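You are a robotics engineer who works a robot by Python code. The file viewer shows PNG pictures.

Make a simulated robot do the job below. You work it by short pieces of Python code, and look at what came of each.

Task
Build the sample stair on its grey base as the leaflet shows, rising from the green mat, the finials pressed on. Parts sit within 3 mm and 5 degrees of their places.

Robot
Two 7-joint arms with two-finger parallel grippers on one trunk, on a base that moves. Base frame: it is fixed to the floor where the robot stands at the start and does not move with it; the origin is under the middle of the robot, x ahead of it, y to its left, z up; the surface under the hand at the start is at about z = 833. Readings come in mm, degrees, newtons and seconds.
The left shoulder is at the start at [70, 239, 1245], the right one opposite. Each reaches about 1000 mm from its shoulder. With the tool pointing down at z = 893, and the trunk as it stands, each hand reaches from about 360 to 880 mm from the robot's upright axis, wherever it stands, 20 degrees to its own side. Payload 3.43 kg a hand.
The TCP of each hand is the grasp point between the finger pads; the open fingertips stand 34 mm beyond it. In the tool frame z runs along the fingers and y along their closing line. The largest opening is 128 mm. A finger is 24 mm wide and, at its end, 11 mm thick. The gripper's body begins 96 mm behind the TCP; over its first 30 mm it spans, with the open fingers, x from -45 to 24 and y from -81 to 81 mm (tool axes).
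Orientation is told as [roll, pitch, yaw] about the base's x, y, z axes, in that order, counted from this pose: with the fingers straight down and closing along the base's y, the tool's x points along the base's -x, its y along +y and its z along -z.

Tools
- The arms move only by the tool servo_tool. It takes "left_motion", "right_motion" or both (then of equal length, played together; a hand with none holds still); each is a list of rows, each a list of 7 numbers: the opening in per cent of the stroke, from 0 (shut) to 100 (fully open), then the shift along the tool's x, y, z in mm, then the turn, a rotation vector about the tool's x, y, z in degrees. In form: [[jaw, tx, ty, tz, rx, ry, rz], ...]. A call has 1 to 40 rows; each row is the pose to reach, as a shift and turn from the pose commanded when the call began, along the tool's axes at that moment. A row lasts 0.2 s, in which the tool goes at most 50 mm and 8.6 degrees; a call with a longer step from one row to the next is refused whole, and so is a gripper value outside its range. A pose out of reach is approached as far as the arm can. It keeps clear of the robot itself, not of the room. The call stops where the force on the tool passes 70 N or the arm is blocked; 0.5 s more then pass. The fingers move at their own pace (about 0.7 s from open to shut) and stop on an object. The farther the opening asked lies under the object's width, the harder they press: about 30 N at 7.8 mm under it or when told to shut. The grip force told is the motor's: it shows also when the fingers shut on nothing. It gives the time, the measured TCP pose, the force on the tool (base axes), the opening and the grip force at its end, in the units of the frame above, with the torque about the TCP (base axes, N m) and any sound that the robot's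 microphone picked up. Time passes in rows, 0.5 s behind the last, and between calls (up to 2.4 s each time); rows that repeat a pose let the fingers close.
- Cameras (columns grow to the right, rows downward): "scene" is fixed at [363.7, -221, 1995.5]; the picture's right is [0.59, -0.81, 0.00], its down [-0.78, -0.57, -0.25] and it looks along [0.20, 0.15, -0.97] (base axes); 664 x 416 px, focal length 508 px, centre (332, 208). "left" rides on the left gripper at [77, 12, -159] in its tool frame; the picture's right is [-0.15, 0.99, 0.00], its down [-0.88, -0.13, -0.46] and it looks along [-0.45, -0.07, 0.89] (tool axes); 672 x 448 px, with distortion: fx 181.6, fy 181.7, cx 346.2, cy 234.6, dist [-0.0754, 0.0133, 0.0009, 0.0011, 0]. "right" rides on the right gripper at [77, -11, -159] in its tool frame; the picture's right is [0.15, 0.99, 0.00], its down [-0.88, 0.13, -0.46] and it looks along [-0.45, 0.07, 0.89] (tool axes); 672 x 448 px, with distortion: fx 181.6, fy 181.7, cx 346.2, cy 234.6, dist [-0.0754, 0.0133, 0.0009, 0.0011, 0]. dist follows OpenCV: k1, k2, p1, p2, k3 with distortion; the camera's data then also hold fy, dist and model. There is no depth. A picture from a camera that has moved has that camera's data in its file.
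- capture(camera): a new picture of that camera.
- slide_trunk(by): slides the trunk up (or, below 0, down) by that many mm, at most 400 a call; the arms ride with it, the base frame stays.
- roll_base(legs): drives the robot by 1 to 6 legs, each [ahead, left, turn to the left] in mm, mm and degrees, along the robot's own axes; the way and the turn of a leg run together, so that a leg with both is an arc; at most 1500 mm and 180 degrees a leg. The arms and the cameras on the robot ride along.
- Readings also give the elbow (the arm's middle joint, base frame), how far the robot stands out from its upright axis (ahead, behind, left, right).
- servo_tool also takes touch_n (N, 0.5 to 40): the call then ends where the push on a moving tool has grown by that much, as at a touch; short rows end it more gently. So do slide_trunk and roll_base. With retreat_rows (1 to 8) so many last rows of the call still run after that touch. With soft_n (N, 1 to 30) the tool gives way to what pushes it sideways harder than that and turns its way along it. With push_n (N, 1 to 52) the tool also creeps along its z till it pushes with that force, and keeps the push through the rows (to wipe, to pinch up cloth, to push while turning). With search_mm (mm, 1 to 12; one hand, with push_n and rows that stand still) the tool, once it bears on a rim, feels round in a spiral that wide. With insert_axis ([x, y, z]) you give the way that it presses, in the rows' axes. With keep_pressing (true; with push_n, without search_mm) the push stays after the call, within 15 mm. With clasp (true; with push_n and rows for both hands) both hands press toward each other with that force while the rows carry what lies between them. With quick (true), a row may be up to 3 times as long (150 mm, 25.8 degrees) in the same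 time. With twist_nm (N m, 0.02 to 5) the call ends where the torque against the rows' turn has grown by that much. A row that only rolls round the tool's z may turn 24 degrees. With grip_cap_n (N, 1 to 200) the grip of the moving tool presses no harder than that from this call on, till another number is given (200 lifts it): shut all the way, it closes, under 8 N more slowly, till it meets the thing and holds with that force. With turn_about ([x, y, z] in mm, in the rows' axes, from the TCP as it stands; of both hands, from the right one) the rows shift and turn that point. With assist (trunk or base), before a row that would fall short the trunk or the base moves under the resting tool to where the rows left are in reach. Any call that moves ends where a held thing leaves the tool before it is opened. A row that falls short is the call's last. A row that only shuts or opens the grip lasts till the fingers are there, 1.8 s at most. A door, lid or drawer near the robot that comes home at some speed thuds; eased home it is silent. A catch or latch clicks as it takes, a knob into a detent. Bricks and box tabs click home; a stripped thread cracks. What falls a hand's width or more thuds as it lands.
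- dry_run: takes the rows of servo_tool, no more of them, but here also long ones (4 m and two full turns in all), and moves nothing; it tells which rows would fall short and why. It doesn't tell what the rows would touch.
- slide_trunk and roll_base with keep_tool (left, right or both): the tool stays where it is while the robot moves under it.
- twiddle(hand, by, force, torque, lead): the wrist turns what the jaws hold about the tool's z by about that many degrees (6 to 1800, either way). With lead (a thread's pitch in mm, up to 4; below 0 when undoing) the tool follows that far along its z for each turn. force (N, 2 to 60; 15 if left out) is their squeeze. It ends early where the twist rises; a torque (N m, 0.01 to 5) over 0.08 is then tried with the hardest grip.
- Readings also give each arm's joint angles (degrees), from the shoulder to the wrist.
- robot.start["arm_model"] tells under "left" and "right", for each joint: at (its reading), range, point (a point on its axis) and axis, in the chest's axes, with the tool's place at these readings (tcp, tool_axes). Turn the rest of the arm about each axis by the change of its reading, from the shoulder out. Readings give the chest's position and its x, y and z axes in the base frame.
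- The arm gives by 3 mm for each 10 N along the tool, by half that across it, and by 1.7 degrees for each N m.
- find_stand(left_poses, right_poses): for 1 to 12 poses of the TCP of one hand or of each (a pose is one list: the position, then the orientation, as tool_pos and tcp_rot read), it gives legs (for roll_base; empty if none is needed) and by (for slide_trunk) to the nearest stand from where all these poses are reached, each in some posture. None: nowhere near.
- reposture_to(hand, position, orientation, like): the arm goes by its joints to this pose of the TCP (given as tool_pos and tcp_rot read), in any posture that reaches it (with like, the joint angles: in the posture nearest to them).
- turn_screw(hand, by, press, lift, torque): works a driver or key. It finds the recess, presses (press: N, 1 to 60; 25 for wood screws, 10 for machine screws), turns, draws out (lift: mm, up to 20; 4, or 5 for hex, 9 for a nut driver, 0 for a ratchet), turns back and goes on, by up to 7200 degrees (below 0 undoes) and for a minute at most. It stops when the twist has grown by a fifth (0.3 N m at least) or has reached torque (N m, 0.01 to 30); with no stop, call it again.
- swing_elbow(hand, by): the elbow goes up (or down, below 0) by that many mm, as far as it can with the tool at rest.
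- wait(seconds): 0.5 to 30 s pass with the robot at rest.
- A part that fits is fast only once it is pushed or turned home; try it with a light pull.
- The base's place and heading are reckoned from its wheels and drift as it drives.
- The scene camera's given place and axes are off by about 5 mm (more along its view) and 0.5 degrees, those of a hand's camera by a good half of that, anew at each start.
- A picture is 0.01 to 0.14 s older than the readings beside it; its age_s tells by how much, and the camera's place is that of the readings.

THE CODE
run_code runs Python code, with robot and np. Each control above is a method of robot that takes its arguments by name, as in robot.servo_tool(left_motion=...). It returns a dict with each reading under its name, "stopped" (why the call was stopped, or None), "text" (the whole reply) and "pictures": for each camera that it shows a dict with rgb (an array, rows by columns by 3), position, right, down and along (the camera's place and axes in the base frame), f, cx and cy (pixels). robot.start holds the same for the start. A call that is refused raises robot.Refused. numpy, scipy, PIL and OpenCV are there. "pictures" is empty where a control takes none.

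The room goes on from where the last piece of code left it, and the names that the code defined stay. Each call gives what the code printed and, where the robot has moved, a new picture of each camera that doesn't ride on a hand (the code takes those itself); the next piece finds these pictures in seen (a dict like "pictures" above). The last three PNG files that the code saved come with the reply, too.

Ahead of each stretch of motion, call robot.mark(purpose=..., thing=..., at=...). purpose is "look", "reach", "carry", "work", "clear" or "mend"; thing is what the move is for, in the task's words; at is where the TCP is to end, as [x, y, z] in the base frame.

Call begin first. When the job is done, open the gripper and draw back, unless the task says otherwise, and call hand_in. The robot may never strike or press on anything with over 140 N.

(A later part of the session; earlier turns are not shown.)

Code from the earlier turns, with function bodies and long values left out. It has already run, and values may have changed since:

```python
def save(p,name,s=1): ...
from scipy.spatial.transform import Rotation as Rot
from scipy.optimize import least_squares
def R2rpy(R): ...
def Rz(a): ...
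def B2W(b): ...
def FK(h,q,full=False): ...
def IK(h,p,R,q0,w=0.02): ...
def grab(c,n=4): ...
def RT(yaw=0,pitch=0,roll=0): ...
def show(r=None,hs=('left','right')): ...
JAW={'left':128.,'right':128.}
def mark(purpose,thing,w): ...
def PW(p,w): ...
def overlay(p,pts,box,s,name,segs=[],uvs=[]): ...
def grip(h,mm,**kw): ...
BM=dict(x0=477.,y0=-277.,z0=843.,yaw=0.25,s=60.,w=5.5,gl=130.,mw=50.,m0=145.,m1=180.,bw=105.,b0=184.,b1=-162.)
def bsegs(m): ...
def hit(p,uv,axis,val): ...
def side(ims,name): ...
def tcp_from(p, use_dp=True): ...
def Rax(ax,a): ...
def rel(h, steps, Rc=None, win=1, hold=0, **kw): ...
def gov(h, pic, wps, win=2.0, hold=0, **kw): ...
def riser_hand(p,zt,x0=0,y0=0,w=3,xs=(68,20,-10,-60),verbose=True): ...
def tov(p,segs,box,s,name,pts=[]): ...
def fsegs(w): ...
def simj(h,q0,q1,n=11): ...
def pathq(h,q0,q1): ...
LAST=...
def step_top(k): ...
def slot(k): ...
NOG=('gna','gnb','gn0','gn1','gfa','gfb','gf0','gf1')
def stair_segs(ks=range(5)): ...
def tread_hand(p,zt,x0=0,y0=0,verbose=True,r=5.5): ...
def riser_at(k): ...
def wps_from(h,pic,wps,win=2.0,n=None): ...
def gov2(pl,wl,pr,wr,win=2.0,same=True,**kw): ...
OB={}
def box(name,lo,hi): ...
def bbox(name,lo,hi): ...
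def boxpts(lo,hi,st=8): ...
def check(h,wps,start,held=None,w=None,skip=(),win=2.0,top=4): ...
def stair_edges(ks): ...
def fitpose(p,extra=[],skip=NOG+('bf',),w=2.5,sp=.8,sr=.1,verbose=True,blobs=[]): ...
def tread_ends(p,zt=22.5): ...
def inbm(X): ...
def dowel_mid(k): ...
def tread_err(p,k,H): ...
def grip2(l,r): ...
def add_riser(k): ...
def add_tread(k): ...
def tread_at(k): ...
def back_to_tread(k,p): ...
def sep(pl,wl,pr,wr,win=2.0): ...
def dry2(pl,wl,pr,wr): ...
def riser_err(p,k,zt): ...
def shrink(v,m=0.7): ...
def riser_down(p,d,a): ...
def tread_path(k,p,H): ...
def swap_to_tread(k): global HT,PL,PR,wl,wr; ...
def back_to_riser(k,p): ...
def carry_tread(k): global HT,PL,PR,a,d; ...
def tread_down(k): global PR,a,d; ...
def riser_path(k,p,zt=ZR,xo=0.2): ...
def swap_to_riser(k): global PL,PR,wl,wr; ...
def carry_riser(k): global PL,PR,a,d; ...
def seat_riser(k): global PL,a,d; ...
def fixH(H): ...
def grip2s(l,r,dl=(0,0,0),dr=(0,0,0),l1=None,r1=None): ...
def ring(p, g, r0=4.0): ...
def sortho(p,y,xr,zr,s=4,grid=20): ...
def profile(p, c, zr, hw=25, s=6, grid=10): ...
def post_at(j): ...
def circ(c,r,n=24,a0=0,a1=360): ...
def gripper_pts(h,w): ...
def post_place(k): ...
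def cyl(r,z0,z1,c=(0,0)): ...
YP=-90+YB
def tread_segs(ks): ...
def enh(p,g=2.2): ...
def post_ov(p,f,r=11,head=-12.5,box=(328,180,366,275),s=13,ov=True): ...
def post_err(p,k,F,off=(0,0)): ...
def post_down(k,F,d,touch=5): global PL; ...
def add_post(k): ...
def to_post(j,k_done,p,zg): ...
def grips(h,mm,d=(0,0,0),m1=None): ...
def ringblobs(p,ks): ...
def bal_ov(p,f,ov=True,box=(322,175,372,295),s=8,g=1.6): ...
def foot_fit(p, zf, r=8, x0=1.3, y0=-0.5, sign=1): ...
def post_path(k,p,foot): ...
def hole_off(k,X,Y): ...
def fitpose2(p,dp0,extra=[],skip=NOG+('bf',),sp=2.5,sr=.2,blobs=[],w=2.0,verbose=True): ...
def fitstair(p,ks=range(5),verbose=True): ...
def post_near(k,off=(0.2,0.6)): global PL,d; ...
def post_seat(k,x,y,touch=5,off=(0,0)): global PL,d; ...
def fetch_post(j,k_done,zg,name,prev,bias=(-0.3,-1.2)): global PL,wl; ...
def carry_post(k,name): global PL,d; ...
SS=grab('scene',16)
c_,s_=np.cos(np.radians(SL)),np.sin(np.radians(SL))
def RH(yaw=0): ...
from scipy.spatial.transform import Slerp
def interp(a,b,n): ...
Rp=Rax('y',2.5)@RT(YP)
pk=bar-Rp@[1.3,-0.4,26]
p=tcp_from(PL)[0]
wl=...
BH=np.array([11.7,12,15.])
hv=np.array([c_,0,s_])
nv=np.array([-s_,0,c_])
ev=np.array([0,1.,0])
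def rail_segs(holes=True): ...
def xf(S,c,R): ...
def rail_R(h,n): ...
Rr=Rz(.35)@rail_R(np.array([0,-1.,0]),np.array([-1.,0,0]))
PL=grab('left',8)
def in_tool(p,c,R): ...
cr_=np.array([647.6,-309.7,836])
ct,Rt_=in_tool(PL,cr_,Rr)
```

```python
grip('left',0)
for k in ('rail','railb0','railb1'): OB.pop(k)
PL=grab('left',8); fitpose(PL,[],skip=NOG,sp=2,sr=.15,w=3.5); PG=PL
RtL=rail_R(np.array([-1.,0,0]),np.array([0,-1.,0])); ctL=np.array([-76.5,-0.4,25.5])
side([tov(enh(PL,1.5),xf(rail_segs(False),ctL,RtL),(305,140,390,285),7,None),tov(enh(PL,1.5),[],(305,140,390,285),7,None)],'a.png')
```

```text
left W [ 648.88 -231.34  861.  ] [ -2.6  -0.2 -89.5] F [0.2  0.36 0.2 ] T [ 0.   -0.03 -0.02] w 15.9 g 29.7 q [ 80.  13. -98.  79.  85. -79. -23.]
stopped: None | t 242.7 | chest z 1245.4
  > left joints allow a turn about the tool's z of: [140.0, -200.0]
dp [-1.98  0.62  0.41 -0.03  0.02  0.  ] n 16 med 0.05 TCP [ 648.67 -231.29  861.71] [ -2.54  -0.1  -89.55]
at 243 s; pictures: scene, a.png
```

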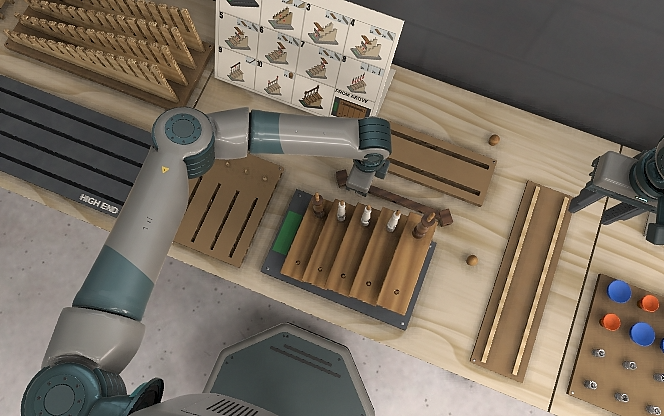

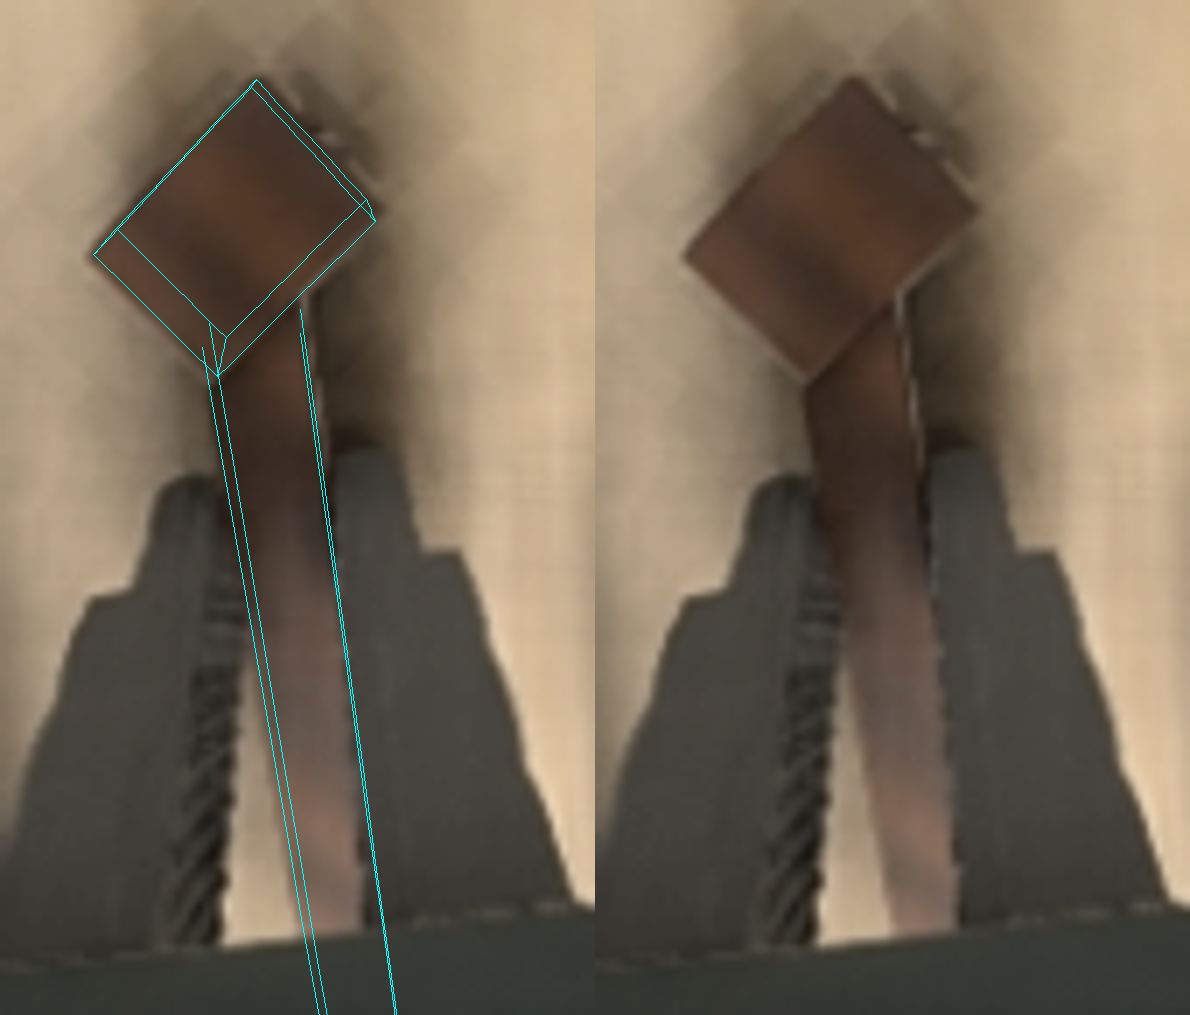

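```python
def rail_pts(c,R):
    P_=[boxpts(s*np.array([104,0,76.])-BH,s*np.array([104,0,76.])+BH,6) for s in (-1,1)]
    b=boxpts((-116,-8,-8),(116,8,8),6); P_.append(b@np.c_[hv,ev,nv].T); return c+np.vstack(P_)@R.T
HELD=rail_pts(ctL,RtL)
CH=np.array([710.,-420,1240]); tl=CH-RH()@ctL; print(tl, RH()@RtL)
p,Rn=tcp_from(PL); PR=grab('right',4); print(tcp_from(PR)[0],JAW)
Sl=Slerp([0,1],Rot.from_matrix([Rn,RH()]))
wl=[(p+[1,0,30],None,0,14),(p+[14,-4,150],None,0,40),([668,-290,1120],Sl(.35).as_matrix(),0,40),(tl,RH(),0,30)]
wr=[([690,-560,1340],RT(0),45,30),(CH+[0,0,92],RT(0),45,25)]
check('left',wl,tcp_from(PL),HELD,w=16,top=8)
def sep2(pl,wl,pr,wr,held,hh='left',win=2.0):
    from scipy.spatial import cKDTree
    n=max(len(wps_from('left',pl,wl)),len(wps_from('right',pr,wr))); o1=[];o2=[]
    A=np.array(wps_from('left',pl,wl,win,n)); B=np.array(wps_from('right',pr,wr,win,n)); sl,sr=tcp_from(pl),tcp_from(pr)
    for a,b in zip(A,B):
        Ra=sl[1]@Rot.from_rotvec(np.radians(a[4:])).as_matrix(); Rb=sr[1]@Rot.from_rotvec(np.radians(b[4:])).as_matrix(); pa=sl[0]+sl[1]@a[1:4]; pb=sr[0]+sr[1]@b[1:4]
        Pa=pa+gripper_pts('left',max(16,a[0]*1.28))@Ra.T; Pb=pb+gripper_pts('right',max(16,b[0]*1.28))@Rb.T
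        o1.append(cKDTree(Pa).query(Pb)[0].min())
        o2.append(cKDTree(Pb).query(pa+held@Ra.T)[0].min() if hh=='left' else cKDTree(Pa).query(pb+held@Rb.T)[0].min())
    print('hands',np.round(o1)); print('held-other',np.round(o2))
sep2(PL,wl,PR,wr,HELD); dry2(PL,wl,PR,wr)
n=len(wps_from('left',PL,wl)); print(robot.dry_run(left_motion=wps_from('left',PL,wl)).keys())
```

```text
[ 648.47 -394.5  1194.54] [[1. 0. 0.]
 [0. 1. 0.]
 [0. 0. 1.]]
[ 652.67 -621.27 1191.1 ] {'left': 0.0, 'right': 44.0}
20 rows; [(0.0, 0.0, ('held', 'table')), (2.9, 0.0, ('hand', 'table')), (13.1, 16.25, ('hand', 'leaflet')), (13.6, 0.25, ('hand', 'tread2')), (23.8, 1.25, ('hand', 'tread3')), (27.8, 0.0, ('hand', 'srack')), (32.7, 0.0, ('hand', 'riser2')), (34.0, 0.0, ('hand', 'tread1'))]
hands [292. 288. 281. 269. 253. 242. 242. 253. 256. 246. 227. 208. 190. 173. 153. 130. 113. 100.  93.  92.]
held-other [335. 332. 327. 312. 289. 264. 233. 198. 164. 129.  97.  73.  55.  48.  52.  47.  42.  37.  35.  35.]
20 every row is in reach
dict_keys(['stopped', 'text', 'every row is in reach', 'pictures'])
at 243 s; pictures: scene
```

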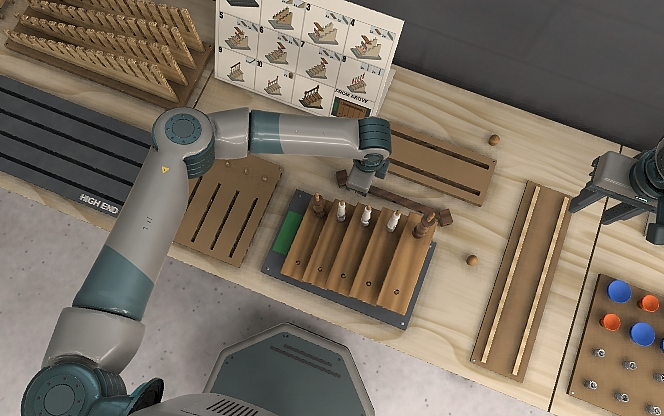

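```python
print(OB['leaflet'])
# leaflet corners from the scene and the left camera
print(hit(SS,(370,133),2,826), hit(PL,(449,170),2,826))
for z in (1000,1050,1100,1150): print(z,hit(SS,(404,21),2,z))
rows=np.array(wps_from('left',PL,wl)); sl=tcp_from(PL); q=np.array(LAST['left_joint angles'])
for a in rows[::2]:
    R=sl[1]@Rot.from_rotvec(np.radians(a[4:])).as_matrix(); P_=sl[0]+sl[1]@a[1:4]
    q,e=IK('left',P_-[14.5,-242,1244.5],R,q); J=FK('left',q,True)[2]+[14.5,-242,1244.5]; H=P_+HELD@R.T
    print(np.round(P_),np.round(R[:,2],2),'wrist',np.round(P_-236*R[:,2]),'elbow',np.round(J[3]),'rail box',np.round(H.min(0)),np.round(H.max(0)))
```

```text
(array([ 770., -205.,  826.]), array([ 930.,  215., 1200.]))
[ 784.19 -199.12  826.  ] [ 759.44 -191.42  826.  ]
1000 [ 988.92 -188.08 1000.  ]
1050 [ 954.13 -193.84 1050.  ]
1100 [ 919.34 -199.6  1100.  ]
1150 [ 884.55 -205.36 1150.  ]
[ 649. -231.  865.] [-0.04 -0.   -1.  ] wrist [ 659. -231. 1101.] elbow [ 499.   58. 1171.] rail box [ 627. -455.  827.] [ 668. -161.  853.]
[ 650. -232.  893.] [-0.04 -0.   -1.  ] wrist [ 661. -231. 1129.] elbow [ 501.   61. 1188.] rail box [ 629. -455.  855.] [ 670. -161.  881.]
[ 657. -234.  963.] [-0.04 -0.   -1.  ] wrist [ 668. -233. 1199.] elbow [ 504.   62. 1227.] rail box [ 636. -457.  925.] [ 677. -163.  951.]
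[ 664. -245. 1030.] [-0.08 -0.09 -0.99] wrist [ 683. -223. 1264.] elbow [ 504.   63. 1255.] rail box [ 638. -471.  986.] [ 692. -175. 1036.]
[ 666. -269. 1079.] [-0.16 -0.32 -0.93] wrist [ 705. -194. 1299.] elbow [ 503.   74. 1253.] rail box [ 631. -492. 1022.] [ 721. -207. 1132.]
[ 667. -294. 1121.] [-0.21 -0.54 -0.82] wrist [ 716. -166. 1313.] elbow [ 501.   84. 1242.] rail box [ 623. -499. 1056.] [ 750. -242. 1214.]
[ 663. -319. 1141.] [-0.21 -0.73 -0.65] wrist [ 713. -147. 1294.] elbow [ 496.   99. 1211.] rail box [ 613. -494. 1073.] [ 775. -281. 1264.]
[ 658. -344. 1159.] [-0.18 -0.88 -0.45] wrist [ 700. -137. 1264.] elbow [ 488.  110. 1173.] rail box [ 604. -480. 1093.] [ 796. -323. 1300.]
[ 653. -369. 1177.] [-0.1  -0.97 -0.23] wrist [ 678. -141. 1230.] elbow [ 477.  113. 1131.] rail box [ 598. -458. 1119.] [ 814. -366. 1322.]
[ 649. -391. 1192.] [-0.01 -1.   -0.03] wrist [ 653. -155. 1199.] elbow [ 466.  106. 1093.] rail box [ 595. -435. 1145.] [ 825. -403. 1331.]
at 243 s; pictures: none, as the robot has not moved
```

```python
mark('carry','handrail',tl); r=gov2(PL,wl,PR,wr); print(B2W(r['left_elbow']) if 'left_elbow' in r else [k for k in r if 'elbow' in k])
PL=grab('left',10); PR=grab('right',10); PLh=PL; PRh=PR
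for p in (PL,PR): print(tcp_from(p)[0],R2rpy(tcp_from(p)[1]))
save(PL,'a.png',2); save(PR,'b.png',2)
```

```text
left W [ 648.41 -395.03 1192.8 ] [-89.8 -36.2  -0.1] F [-0.05  0.22 -0.2 ] T [0.01 0.06 0.02] w 15.9 g 29.2 q [ 66.  18. -59.  91. 122. -35.   2.]
right W [ 709.62 -420.53 1332.2 ] [-0.2  0.2  0.1] F [ 0.41 -0.83  0.9 ] T [0.03 0.   0.01] w 44.9 g 0.0 q [ 122.   20.  -99.   57.  -66.  108. -141.]
stopped: None | t 247.8 | chest z 1242.6
  > left joints allow a turn about the tool's z of: [180.0, -200.0]
  > right joints allow a turn about the tool's z of: [330.0, -30.0]
[ 465.68  105.39 1089.9 ]
[ 649.43 -393.99 1192.81] [-89.91 -36.13  -0.09]
[ 709.33 -421.09 1331.76] [-0.22  0.22  0.03]
at 248 s; pictures: scene, a.png, b.png
```

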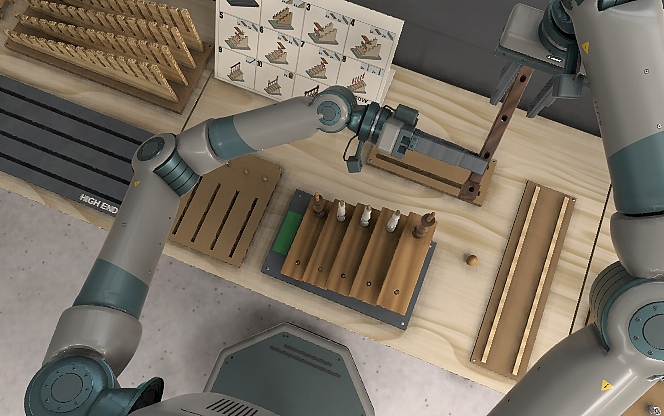

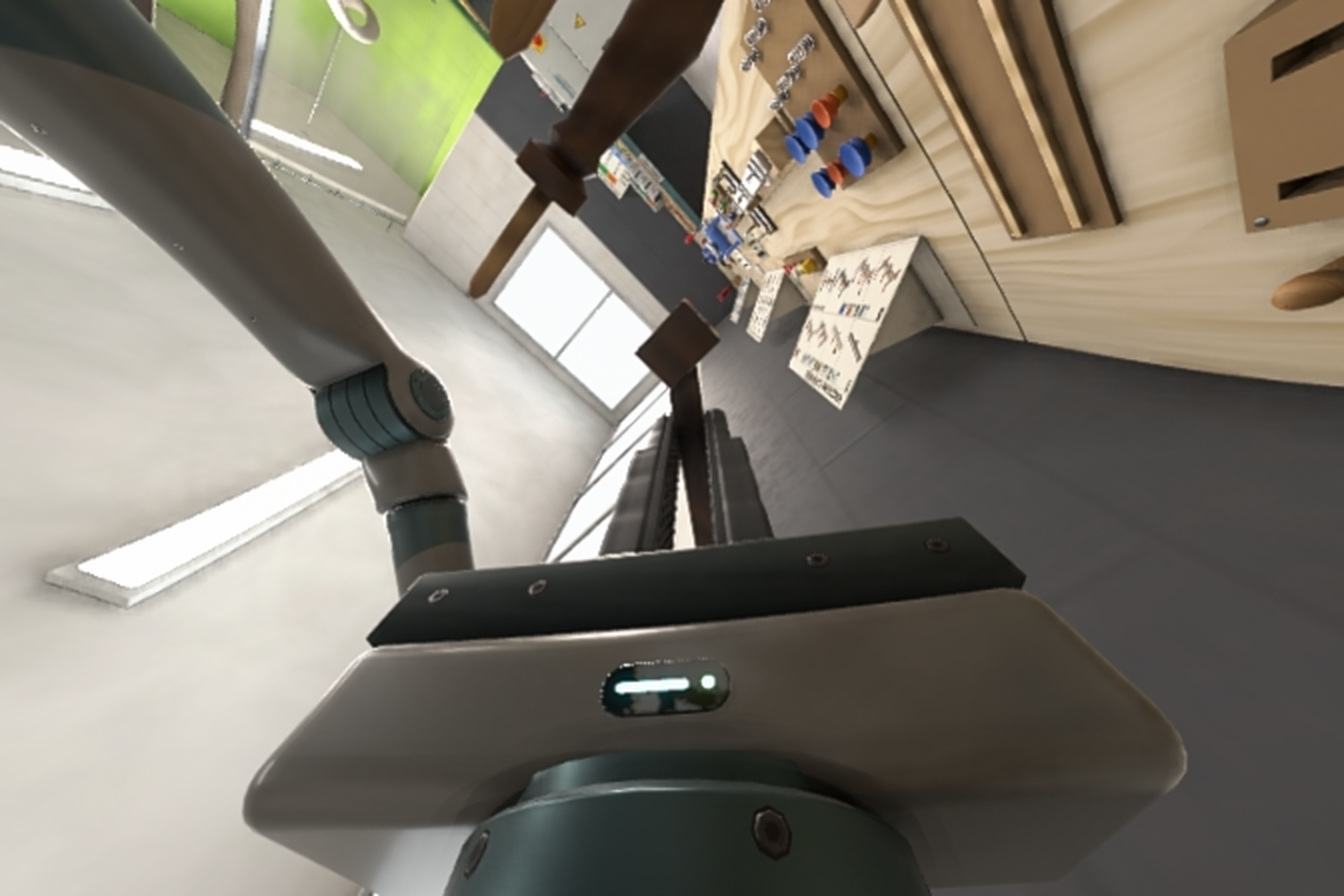

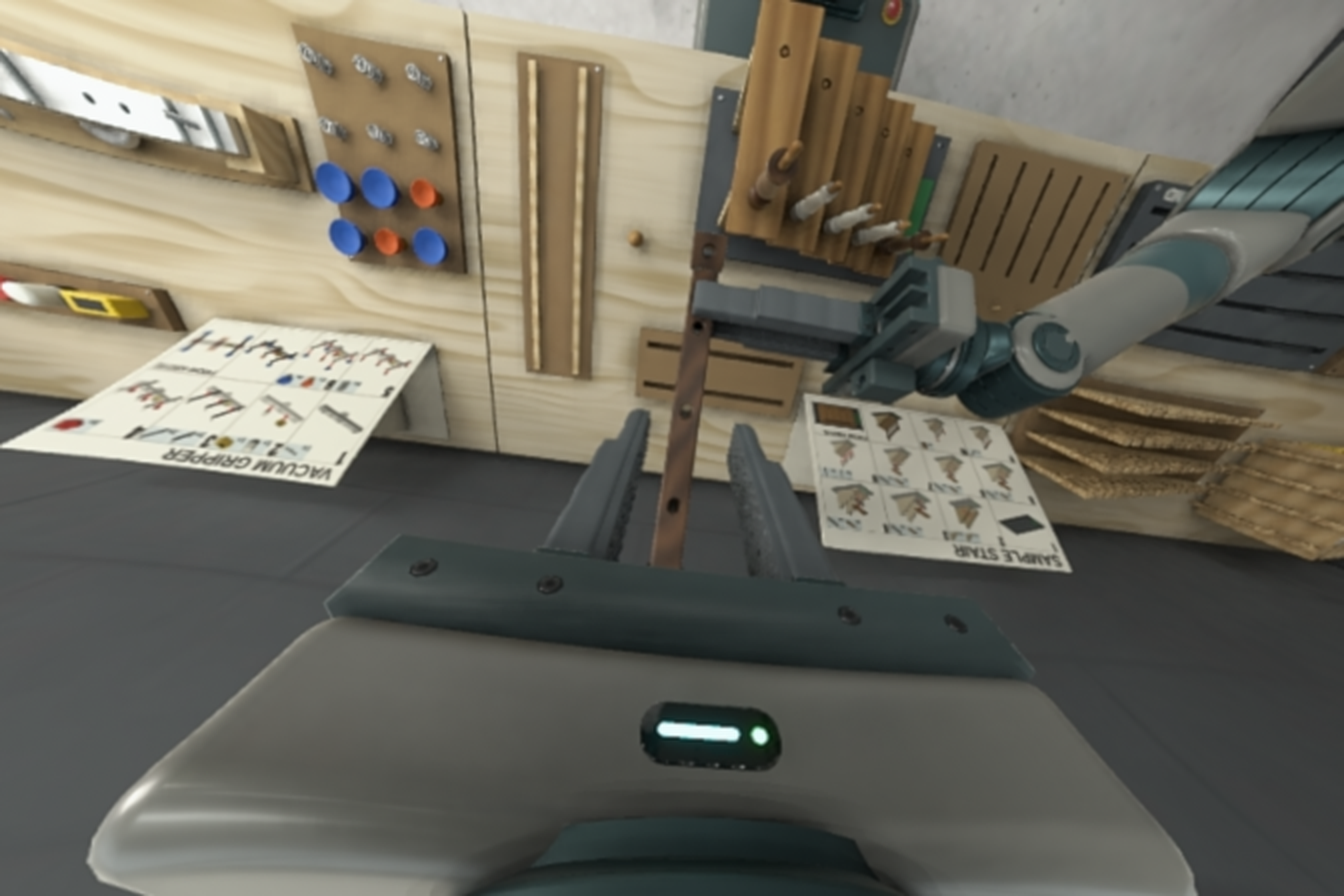

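```python
pl,Rl=tcp_from(PL); cw=pl+Rl@ctL; Rw=Rl@RtL; print(cw,np.degrees(Rot.from_matrix(Rw).as_rotvec()))
SS=grab('scene',12)
side([tov(enh(PL,1.8),xf(rail_segs(False),ctL,RtL),(305,140,390,285),7,None),tov(enh(PL,1.8),[],(305,140,390,285),7,None)],'a.png')
side([overlay(enh(PR,1.4),[],(310,105,385,295),6,None,segs=xf(rail_segs(),cw,Rw)),overlay(enh(PR,1.4),[],(310,105,385,295),6,None)],'b.png')
side([overlay(enh(SS,1.4),[],(450,0,560,210),5,None,segs=xf(rail_segs(),cw,Rw)),overlay(enh(SS,1.4),[],(450,0,560,210),5,None)],'c.png')
```

```text
[ 710.97 -419.59 1238.21] [ 0.07  0.03 -0.04]
at 248 s; pictures: a.png, b.png, c.png
```

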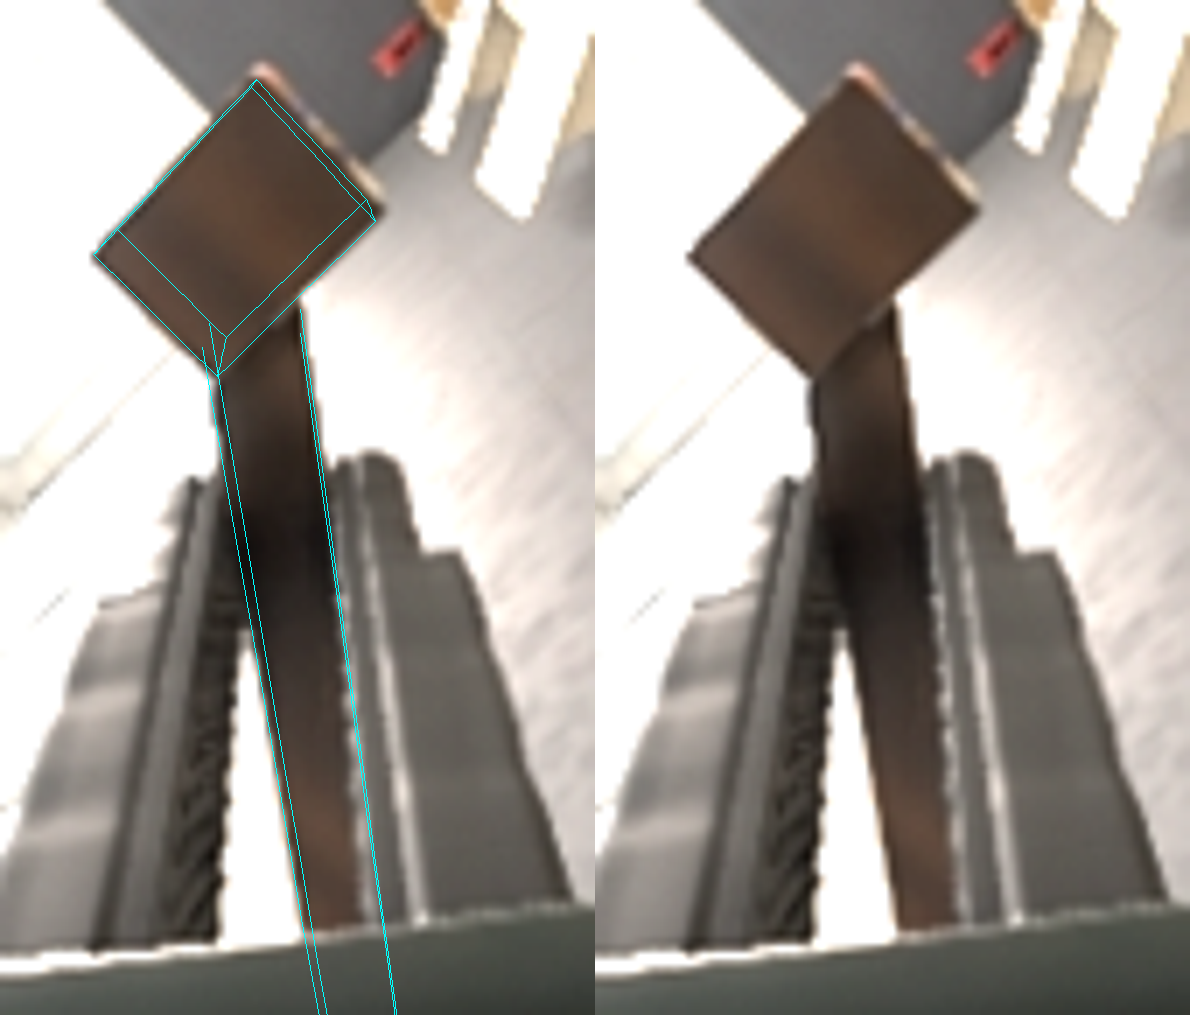

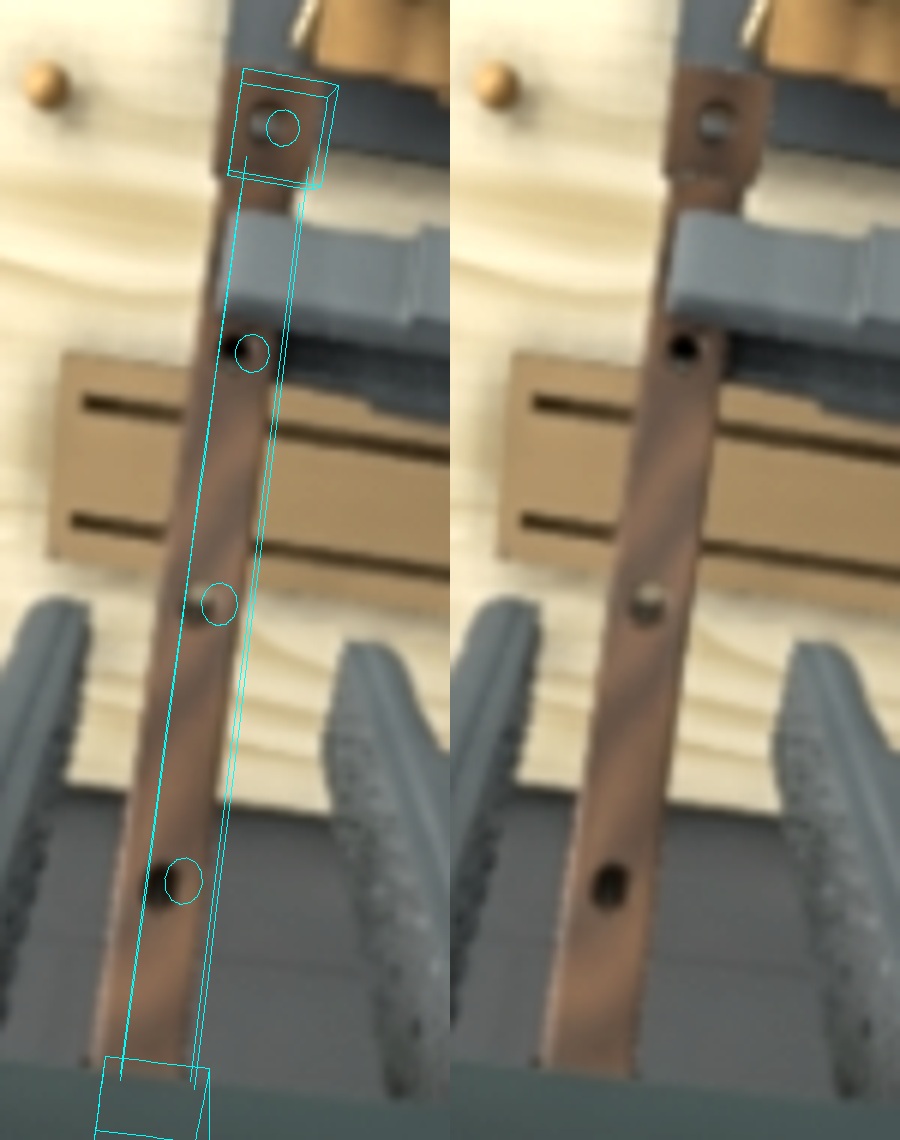

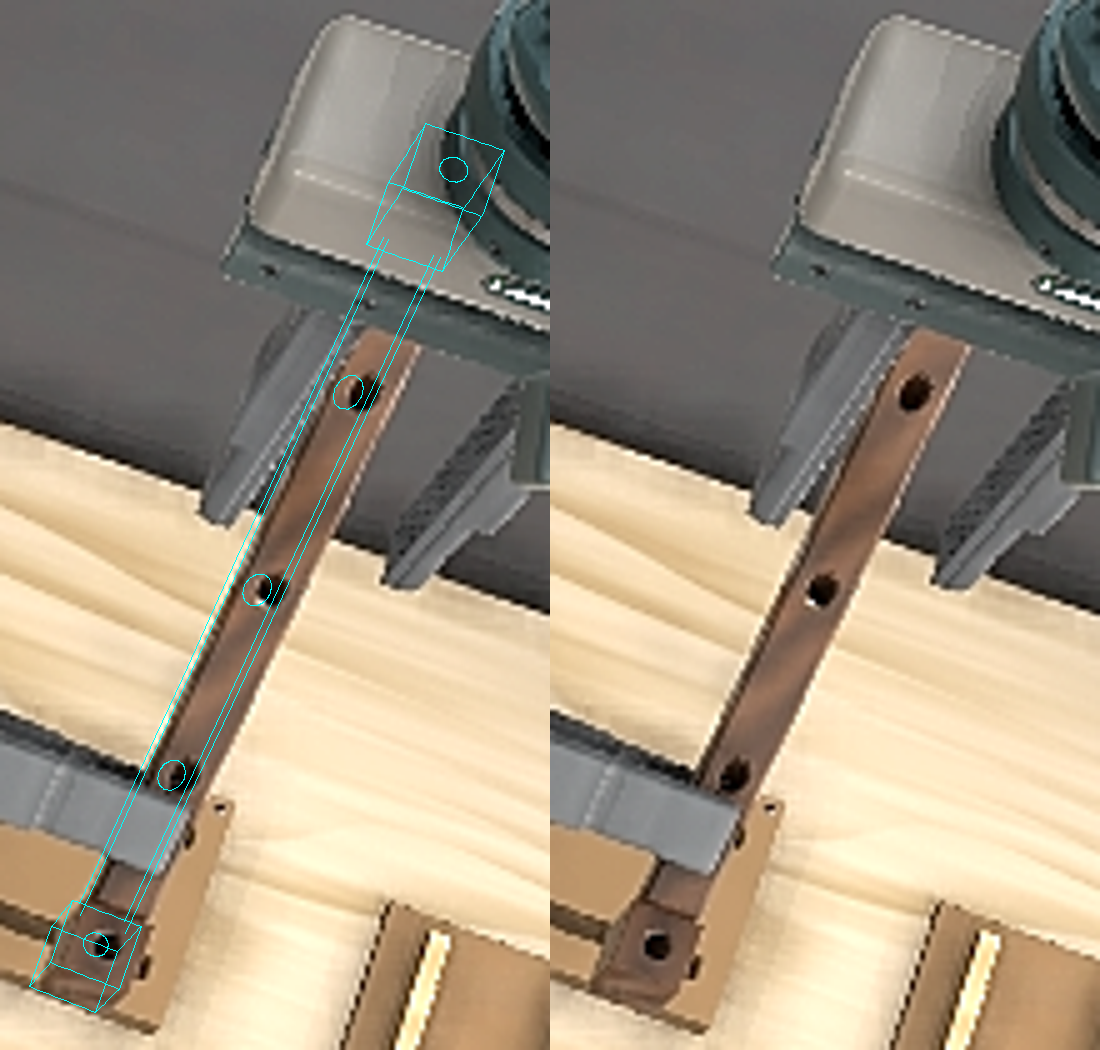

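```python
HO=np.array([[-104,0,-76+15.3]]+[[52*k,0,38*k+7.6/c_] for k in (-1,0,1)])
uvR=np.array([(266,124),(233,350),(197,605),(159,886)])/6+[310,105]; uvS=np.array([(107,945),(185,776),(272,591),(364,393)])/5+[450,0]
def fitrail(obs,c0,R0_,sig=(9,9,9,1,1,2)):
    def f(x):
        R=Rot.from_rotvec(np.radians(x[3:])).as_matrix()@R0_; r=[]
        for p,X,uv,s in obs: r+=list(((PW(p,c0+x[:3]+X@R.T)-uv)/s).ravel())
        return np.r_[r,x/np.array(sig)]
    s=least_squares(f,np.zeros(6)); x=s.x; print('rail',c0+x[:3],'rot',x[3:],'res',np.round(s.fun[:-6],1),'sd',np.sqrt(np.diag(np.linalg.inv(s.jac.T@s.jac))))
    return c0+x[:3],Rot.from_rotvec(np.radians(x[3:])).as_matrix()@R0_
c1,R1_=fitrail([(PR,HO,uvR,.25)],cw,Rw)
c2,R2_=fitrail([(SS,HO,uvS,.25)],cw,Rw,sig=(9,9,2,1,.3,2))
pr,Rr_=tcp_from(PR); print('in right tool',Rr_.T@(c1-pr),np.degrees(Rot.from_matrix(RT(0)@Rr_.T@R1_).as_rotvec()))
side([overlay(enh(PR,1.6),[],(335,105,375,175),14,None,segs=xf(rail_segs(),c1,R1_)),overlay(enh(PR,1.6),[],(335,105,375,175),14,None)],'b.png')
```

```text
rail [ 710.61 -424.73 1241.32] rot [ 0.02 -0.21 -0.33] res [-0.1 -0.3  0.   0.5  0.3 -0.2 -0.2 -0. ] sd [0.5  0.25 1.31 0.93 0.57 0.67]
rail [ 712.07 -423.78 1238.19] rot [-0.01 -0.01 -0.35] res [ 0.3  0.3 -0.3 -0.1 -0.3 -0.4  0.2  0.2] sd [0.79 0.36 1.47 0.94 0.29 0.68]
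in right tool [-1.63 -3.3  90.45] [ 0.32 -0.41 -0.41]
at 248 s; pictures: b.png
```

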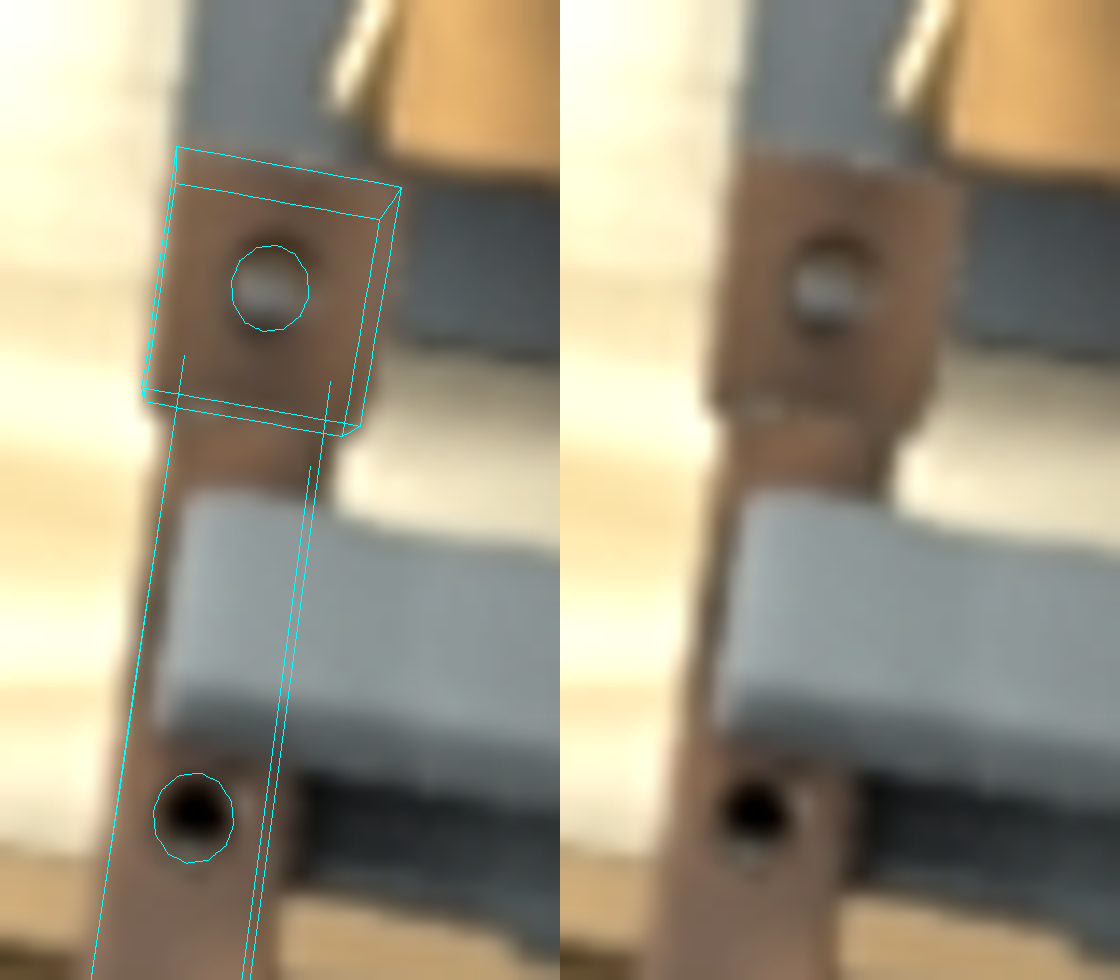

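```python
mark('reach','handrail',c1+[0,0,8])
dR=Rax('z',-0.35)@RT(0)@Rr_.T
rel('right',[((1.4,-2.3,-40),dR,44,22),((1.4,-2.3,-82),dR,38,14)],Rc=Rr_,win=1.5)
PR=grab('right',10); pr,Rr_=tcp_from(PR); print(pr,R2rpy(Rr_),'rail in tool',Rr_.T@(c1-pr))
def rail_segs(holes=True,BW=10,BT=7.8):
    S=[]
    for s in (-1,1):
        c=s*np.array([104,0,76.])
        for ax in range(3):
            o=[a for a in range(3) if a!=ax]
            for a in (-1,1):
                for b in (-1,1):
                    v=np.zeros(3); v[o[0]]=a*BH[o[0]]; v[o[1]]=b*BH[o[1]]; e=np.zeros(3); e[ax]=BH[ax]; S.append((c+v-e,c+v+e))
        if holes: S+=circ(c+[0,0,BH[2]],4.4,12)
    for a in (-1,1):
        for b in (-1,1): S.append((-114*hv+a*BT*nv+b*BW*ev,114*hv+a*BT*nv+b*BW*ev))
    if holes:
        for k in (-1,0,1):
            t=np.linspace(0,2*np.pi,13); q=np.c_[52*k+4.4*np.cos(t),4.4*np.sin(t),0*t]; q[:,2]=q[:,0]*38/52+BT/c_; S+=[(q[i],q[i+1]) for i in range(12)]
    return S
BH=np.array([12.2,12.2,15.3])
side([overlay(enh(PR,1.4),[],(305,105,390,295),6,None,segs=xf(rail_segs(),c1,R1_)),overlay(enh(PR,1.4),[],(305,105,390,295),6,None)],'b.png')
```

```text
right W [ 711.36 -423.44 1248.3 ] [ 0.1 -0.1 -0.5] F [ 0.07 -0.53 -0.6 ] T [ 0.01 -0.01  0.03] w 38.2 g 0.1 q [ 117.   25. -100.   69.  -68.   99. -135.]
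stopped: None | t 249.7 | chest z 1243.5
  > right joints allow a turn about the tool's z of: [320.0, -30.0]
[ 711.23 -423.01 1248.75] [ 0.21 -0.15 -0.53] rail in tool [ 0.62 -1.75  7.42]
at 250 s; pictures: scene, b.png
```

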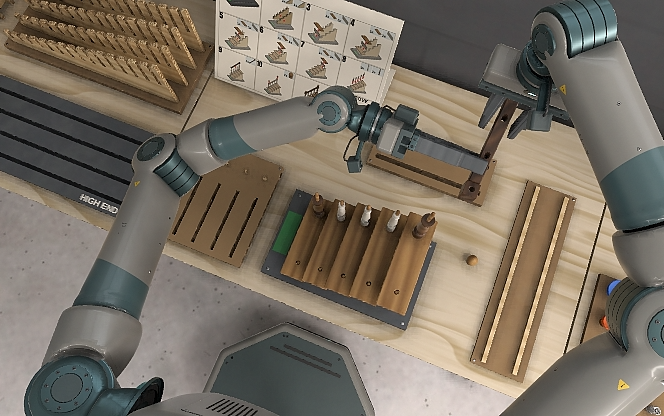

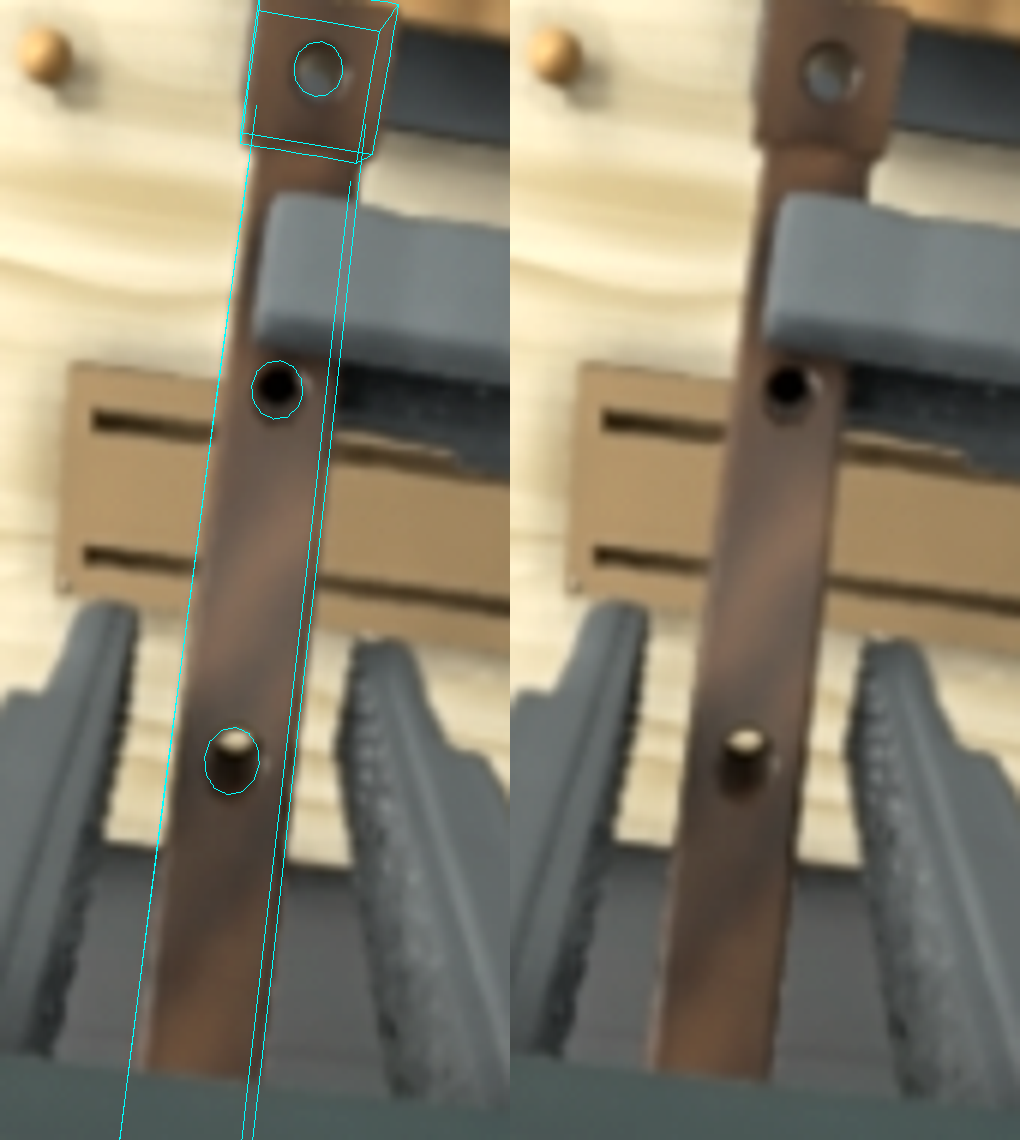

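```python
grip('right',0); show(LAST,('left',))
PRg=grab('right',10); PLg=grab('left',6)
side([overlay(enh(PRg,1.4),[],(305,95,390,285),6,None,segs=xf(rail_segs(BW=9),c1,R1_)),overlay(enh(PRg,1.4),[],(305,95,390,285),6,None)],'b.png')
side([tov(enh(PLg,1.8),xf(rail_segs(False,9),ctL+[0,0,1],RtL),(305,140,390,285),7,None),tov(enh(PLh,1.8),xf(rail_segs(False,9),ctL+[0,0,1],RtL),(305,140,390,285),7,None)],'a.png')
```

```text
right W [ 711.65 -423.51 1248.5 ] [ 0.1  0.  -0.4] F [ 0.53  0.07 -0.4 ] T [ 0.01 -0.    0.  ] w 19.7 g 30.4 q [ 117.   25. -100.   68.  -68.   99. -136.]
stopped: None | t 250.3 | chest z 1243.5
  > right joints allow a turn about the tool's z of: [320.0, -30.0]
left W [ 648.63 -394.98 1192.8 ] [-89.8 -36.2  -0.1] F [ 0.12  0.07 -0.9 ] T [-0.    0.06  0.  ] w 15.9 g 29.8 q [ 66.  18. -59.  91. 122. -35.   2.]
stopped: None | t 250.3 | chest z 1243.5
  > right joints allow a turn about the tool's z of: [320.0, -30.0]
at 250 s; pictures: scene, b.png, a.png
```

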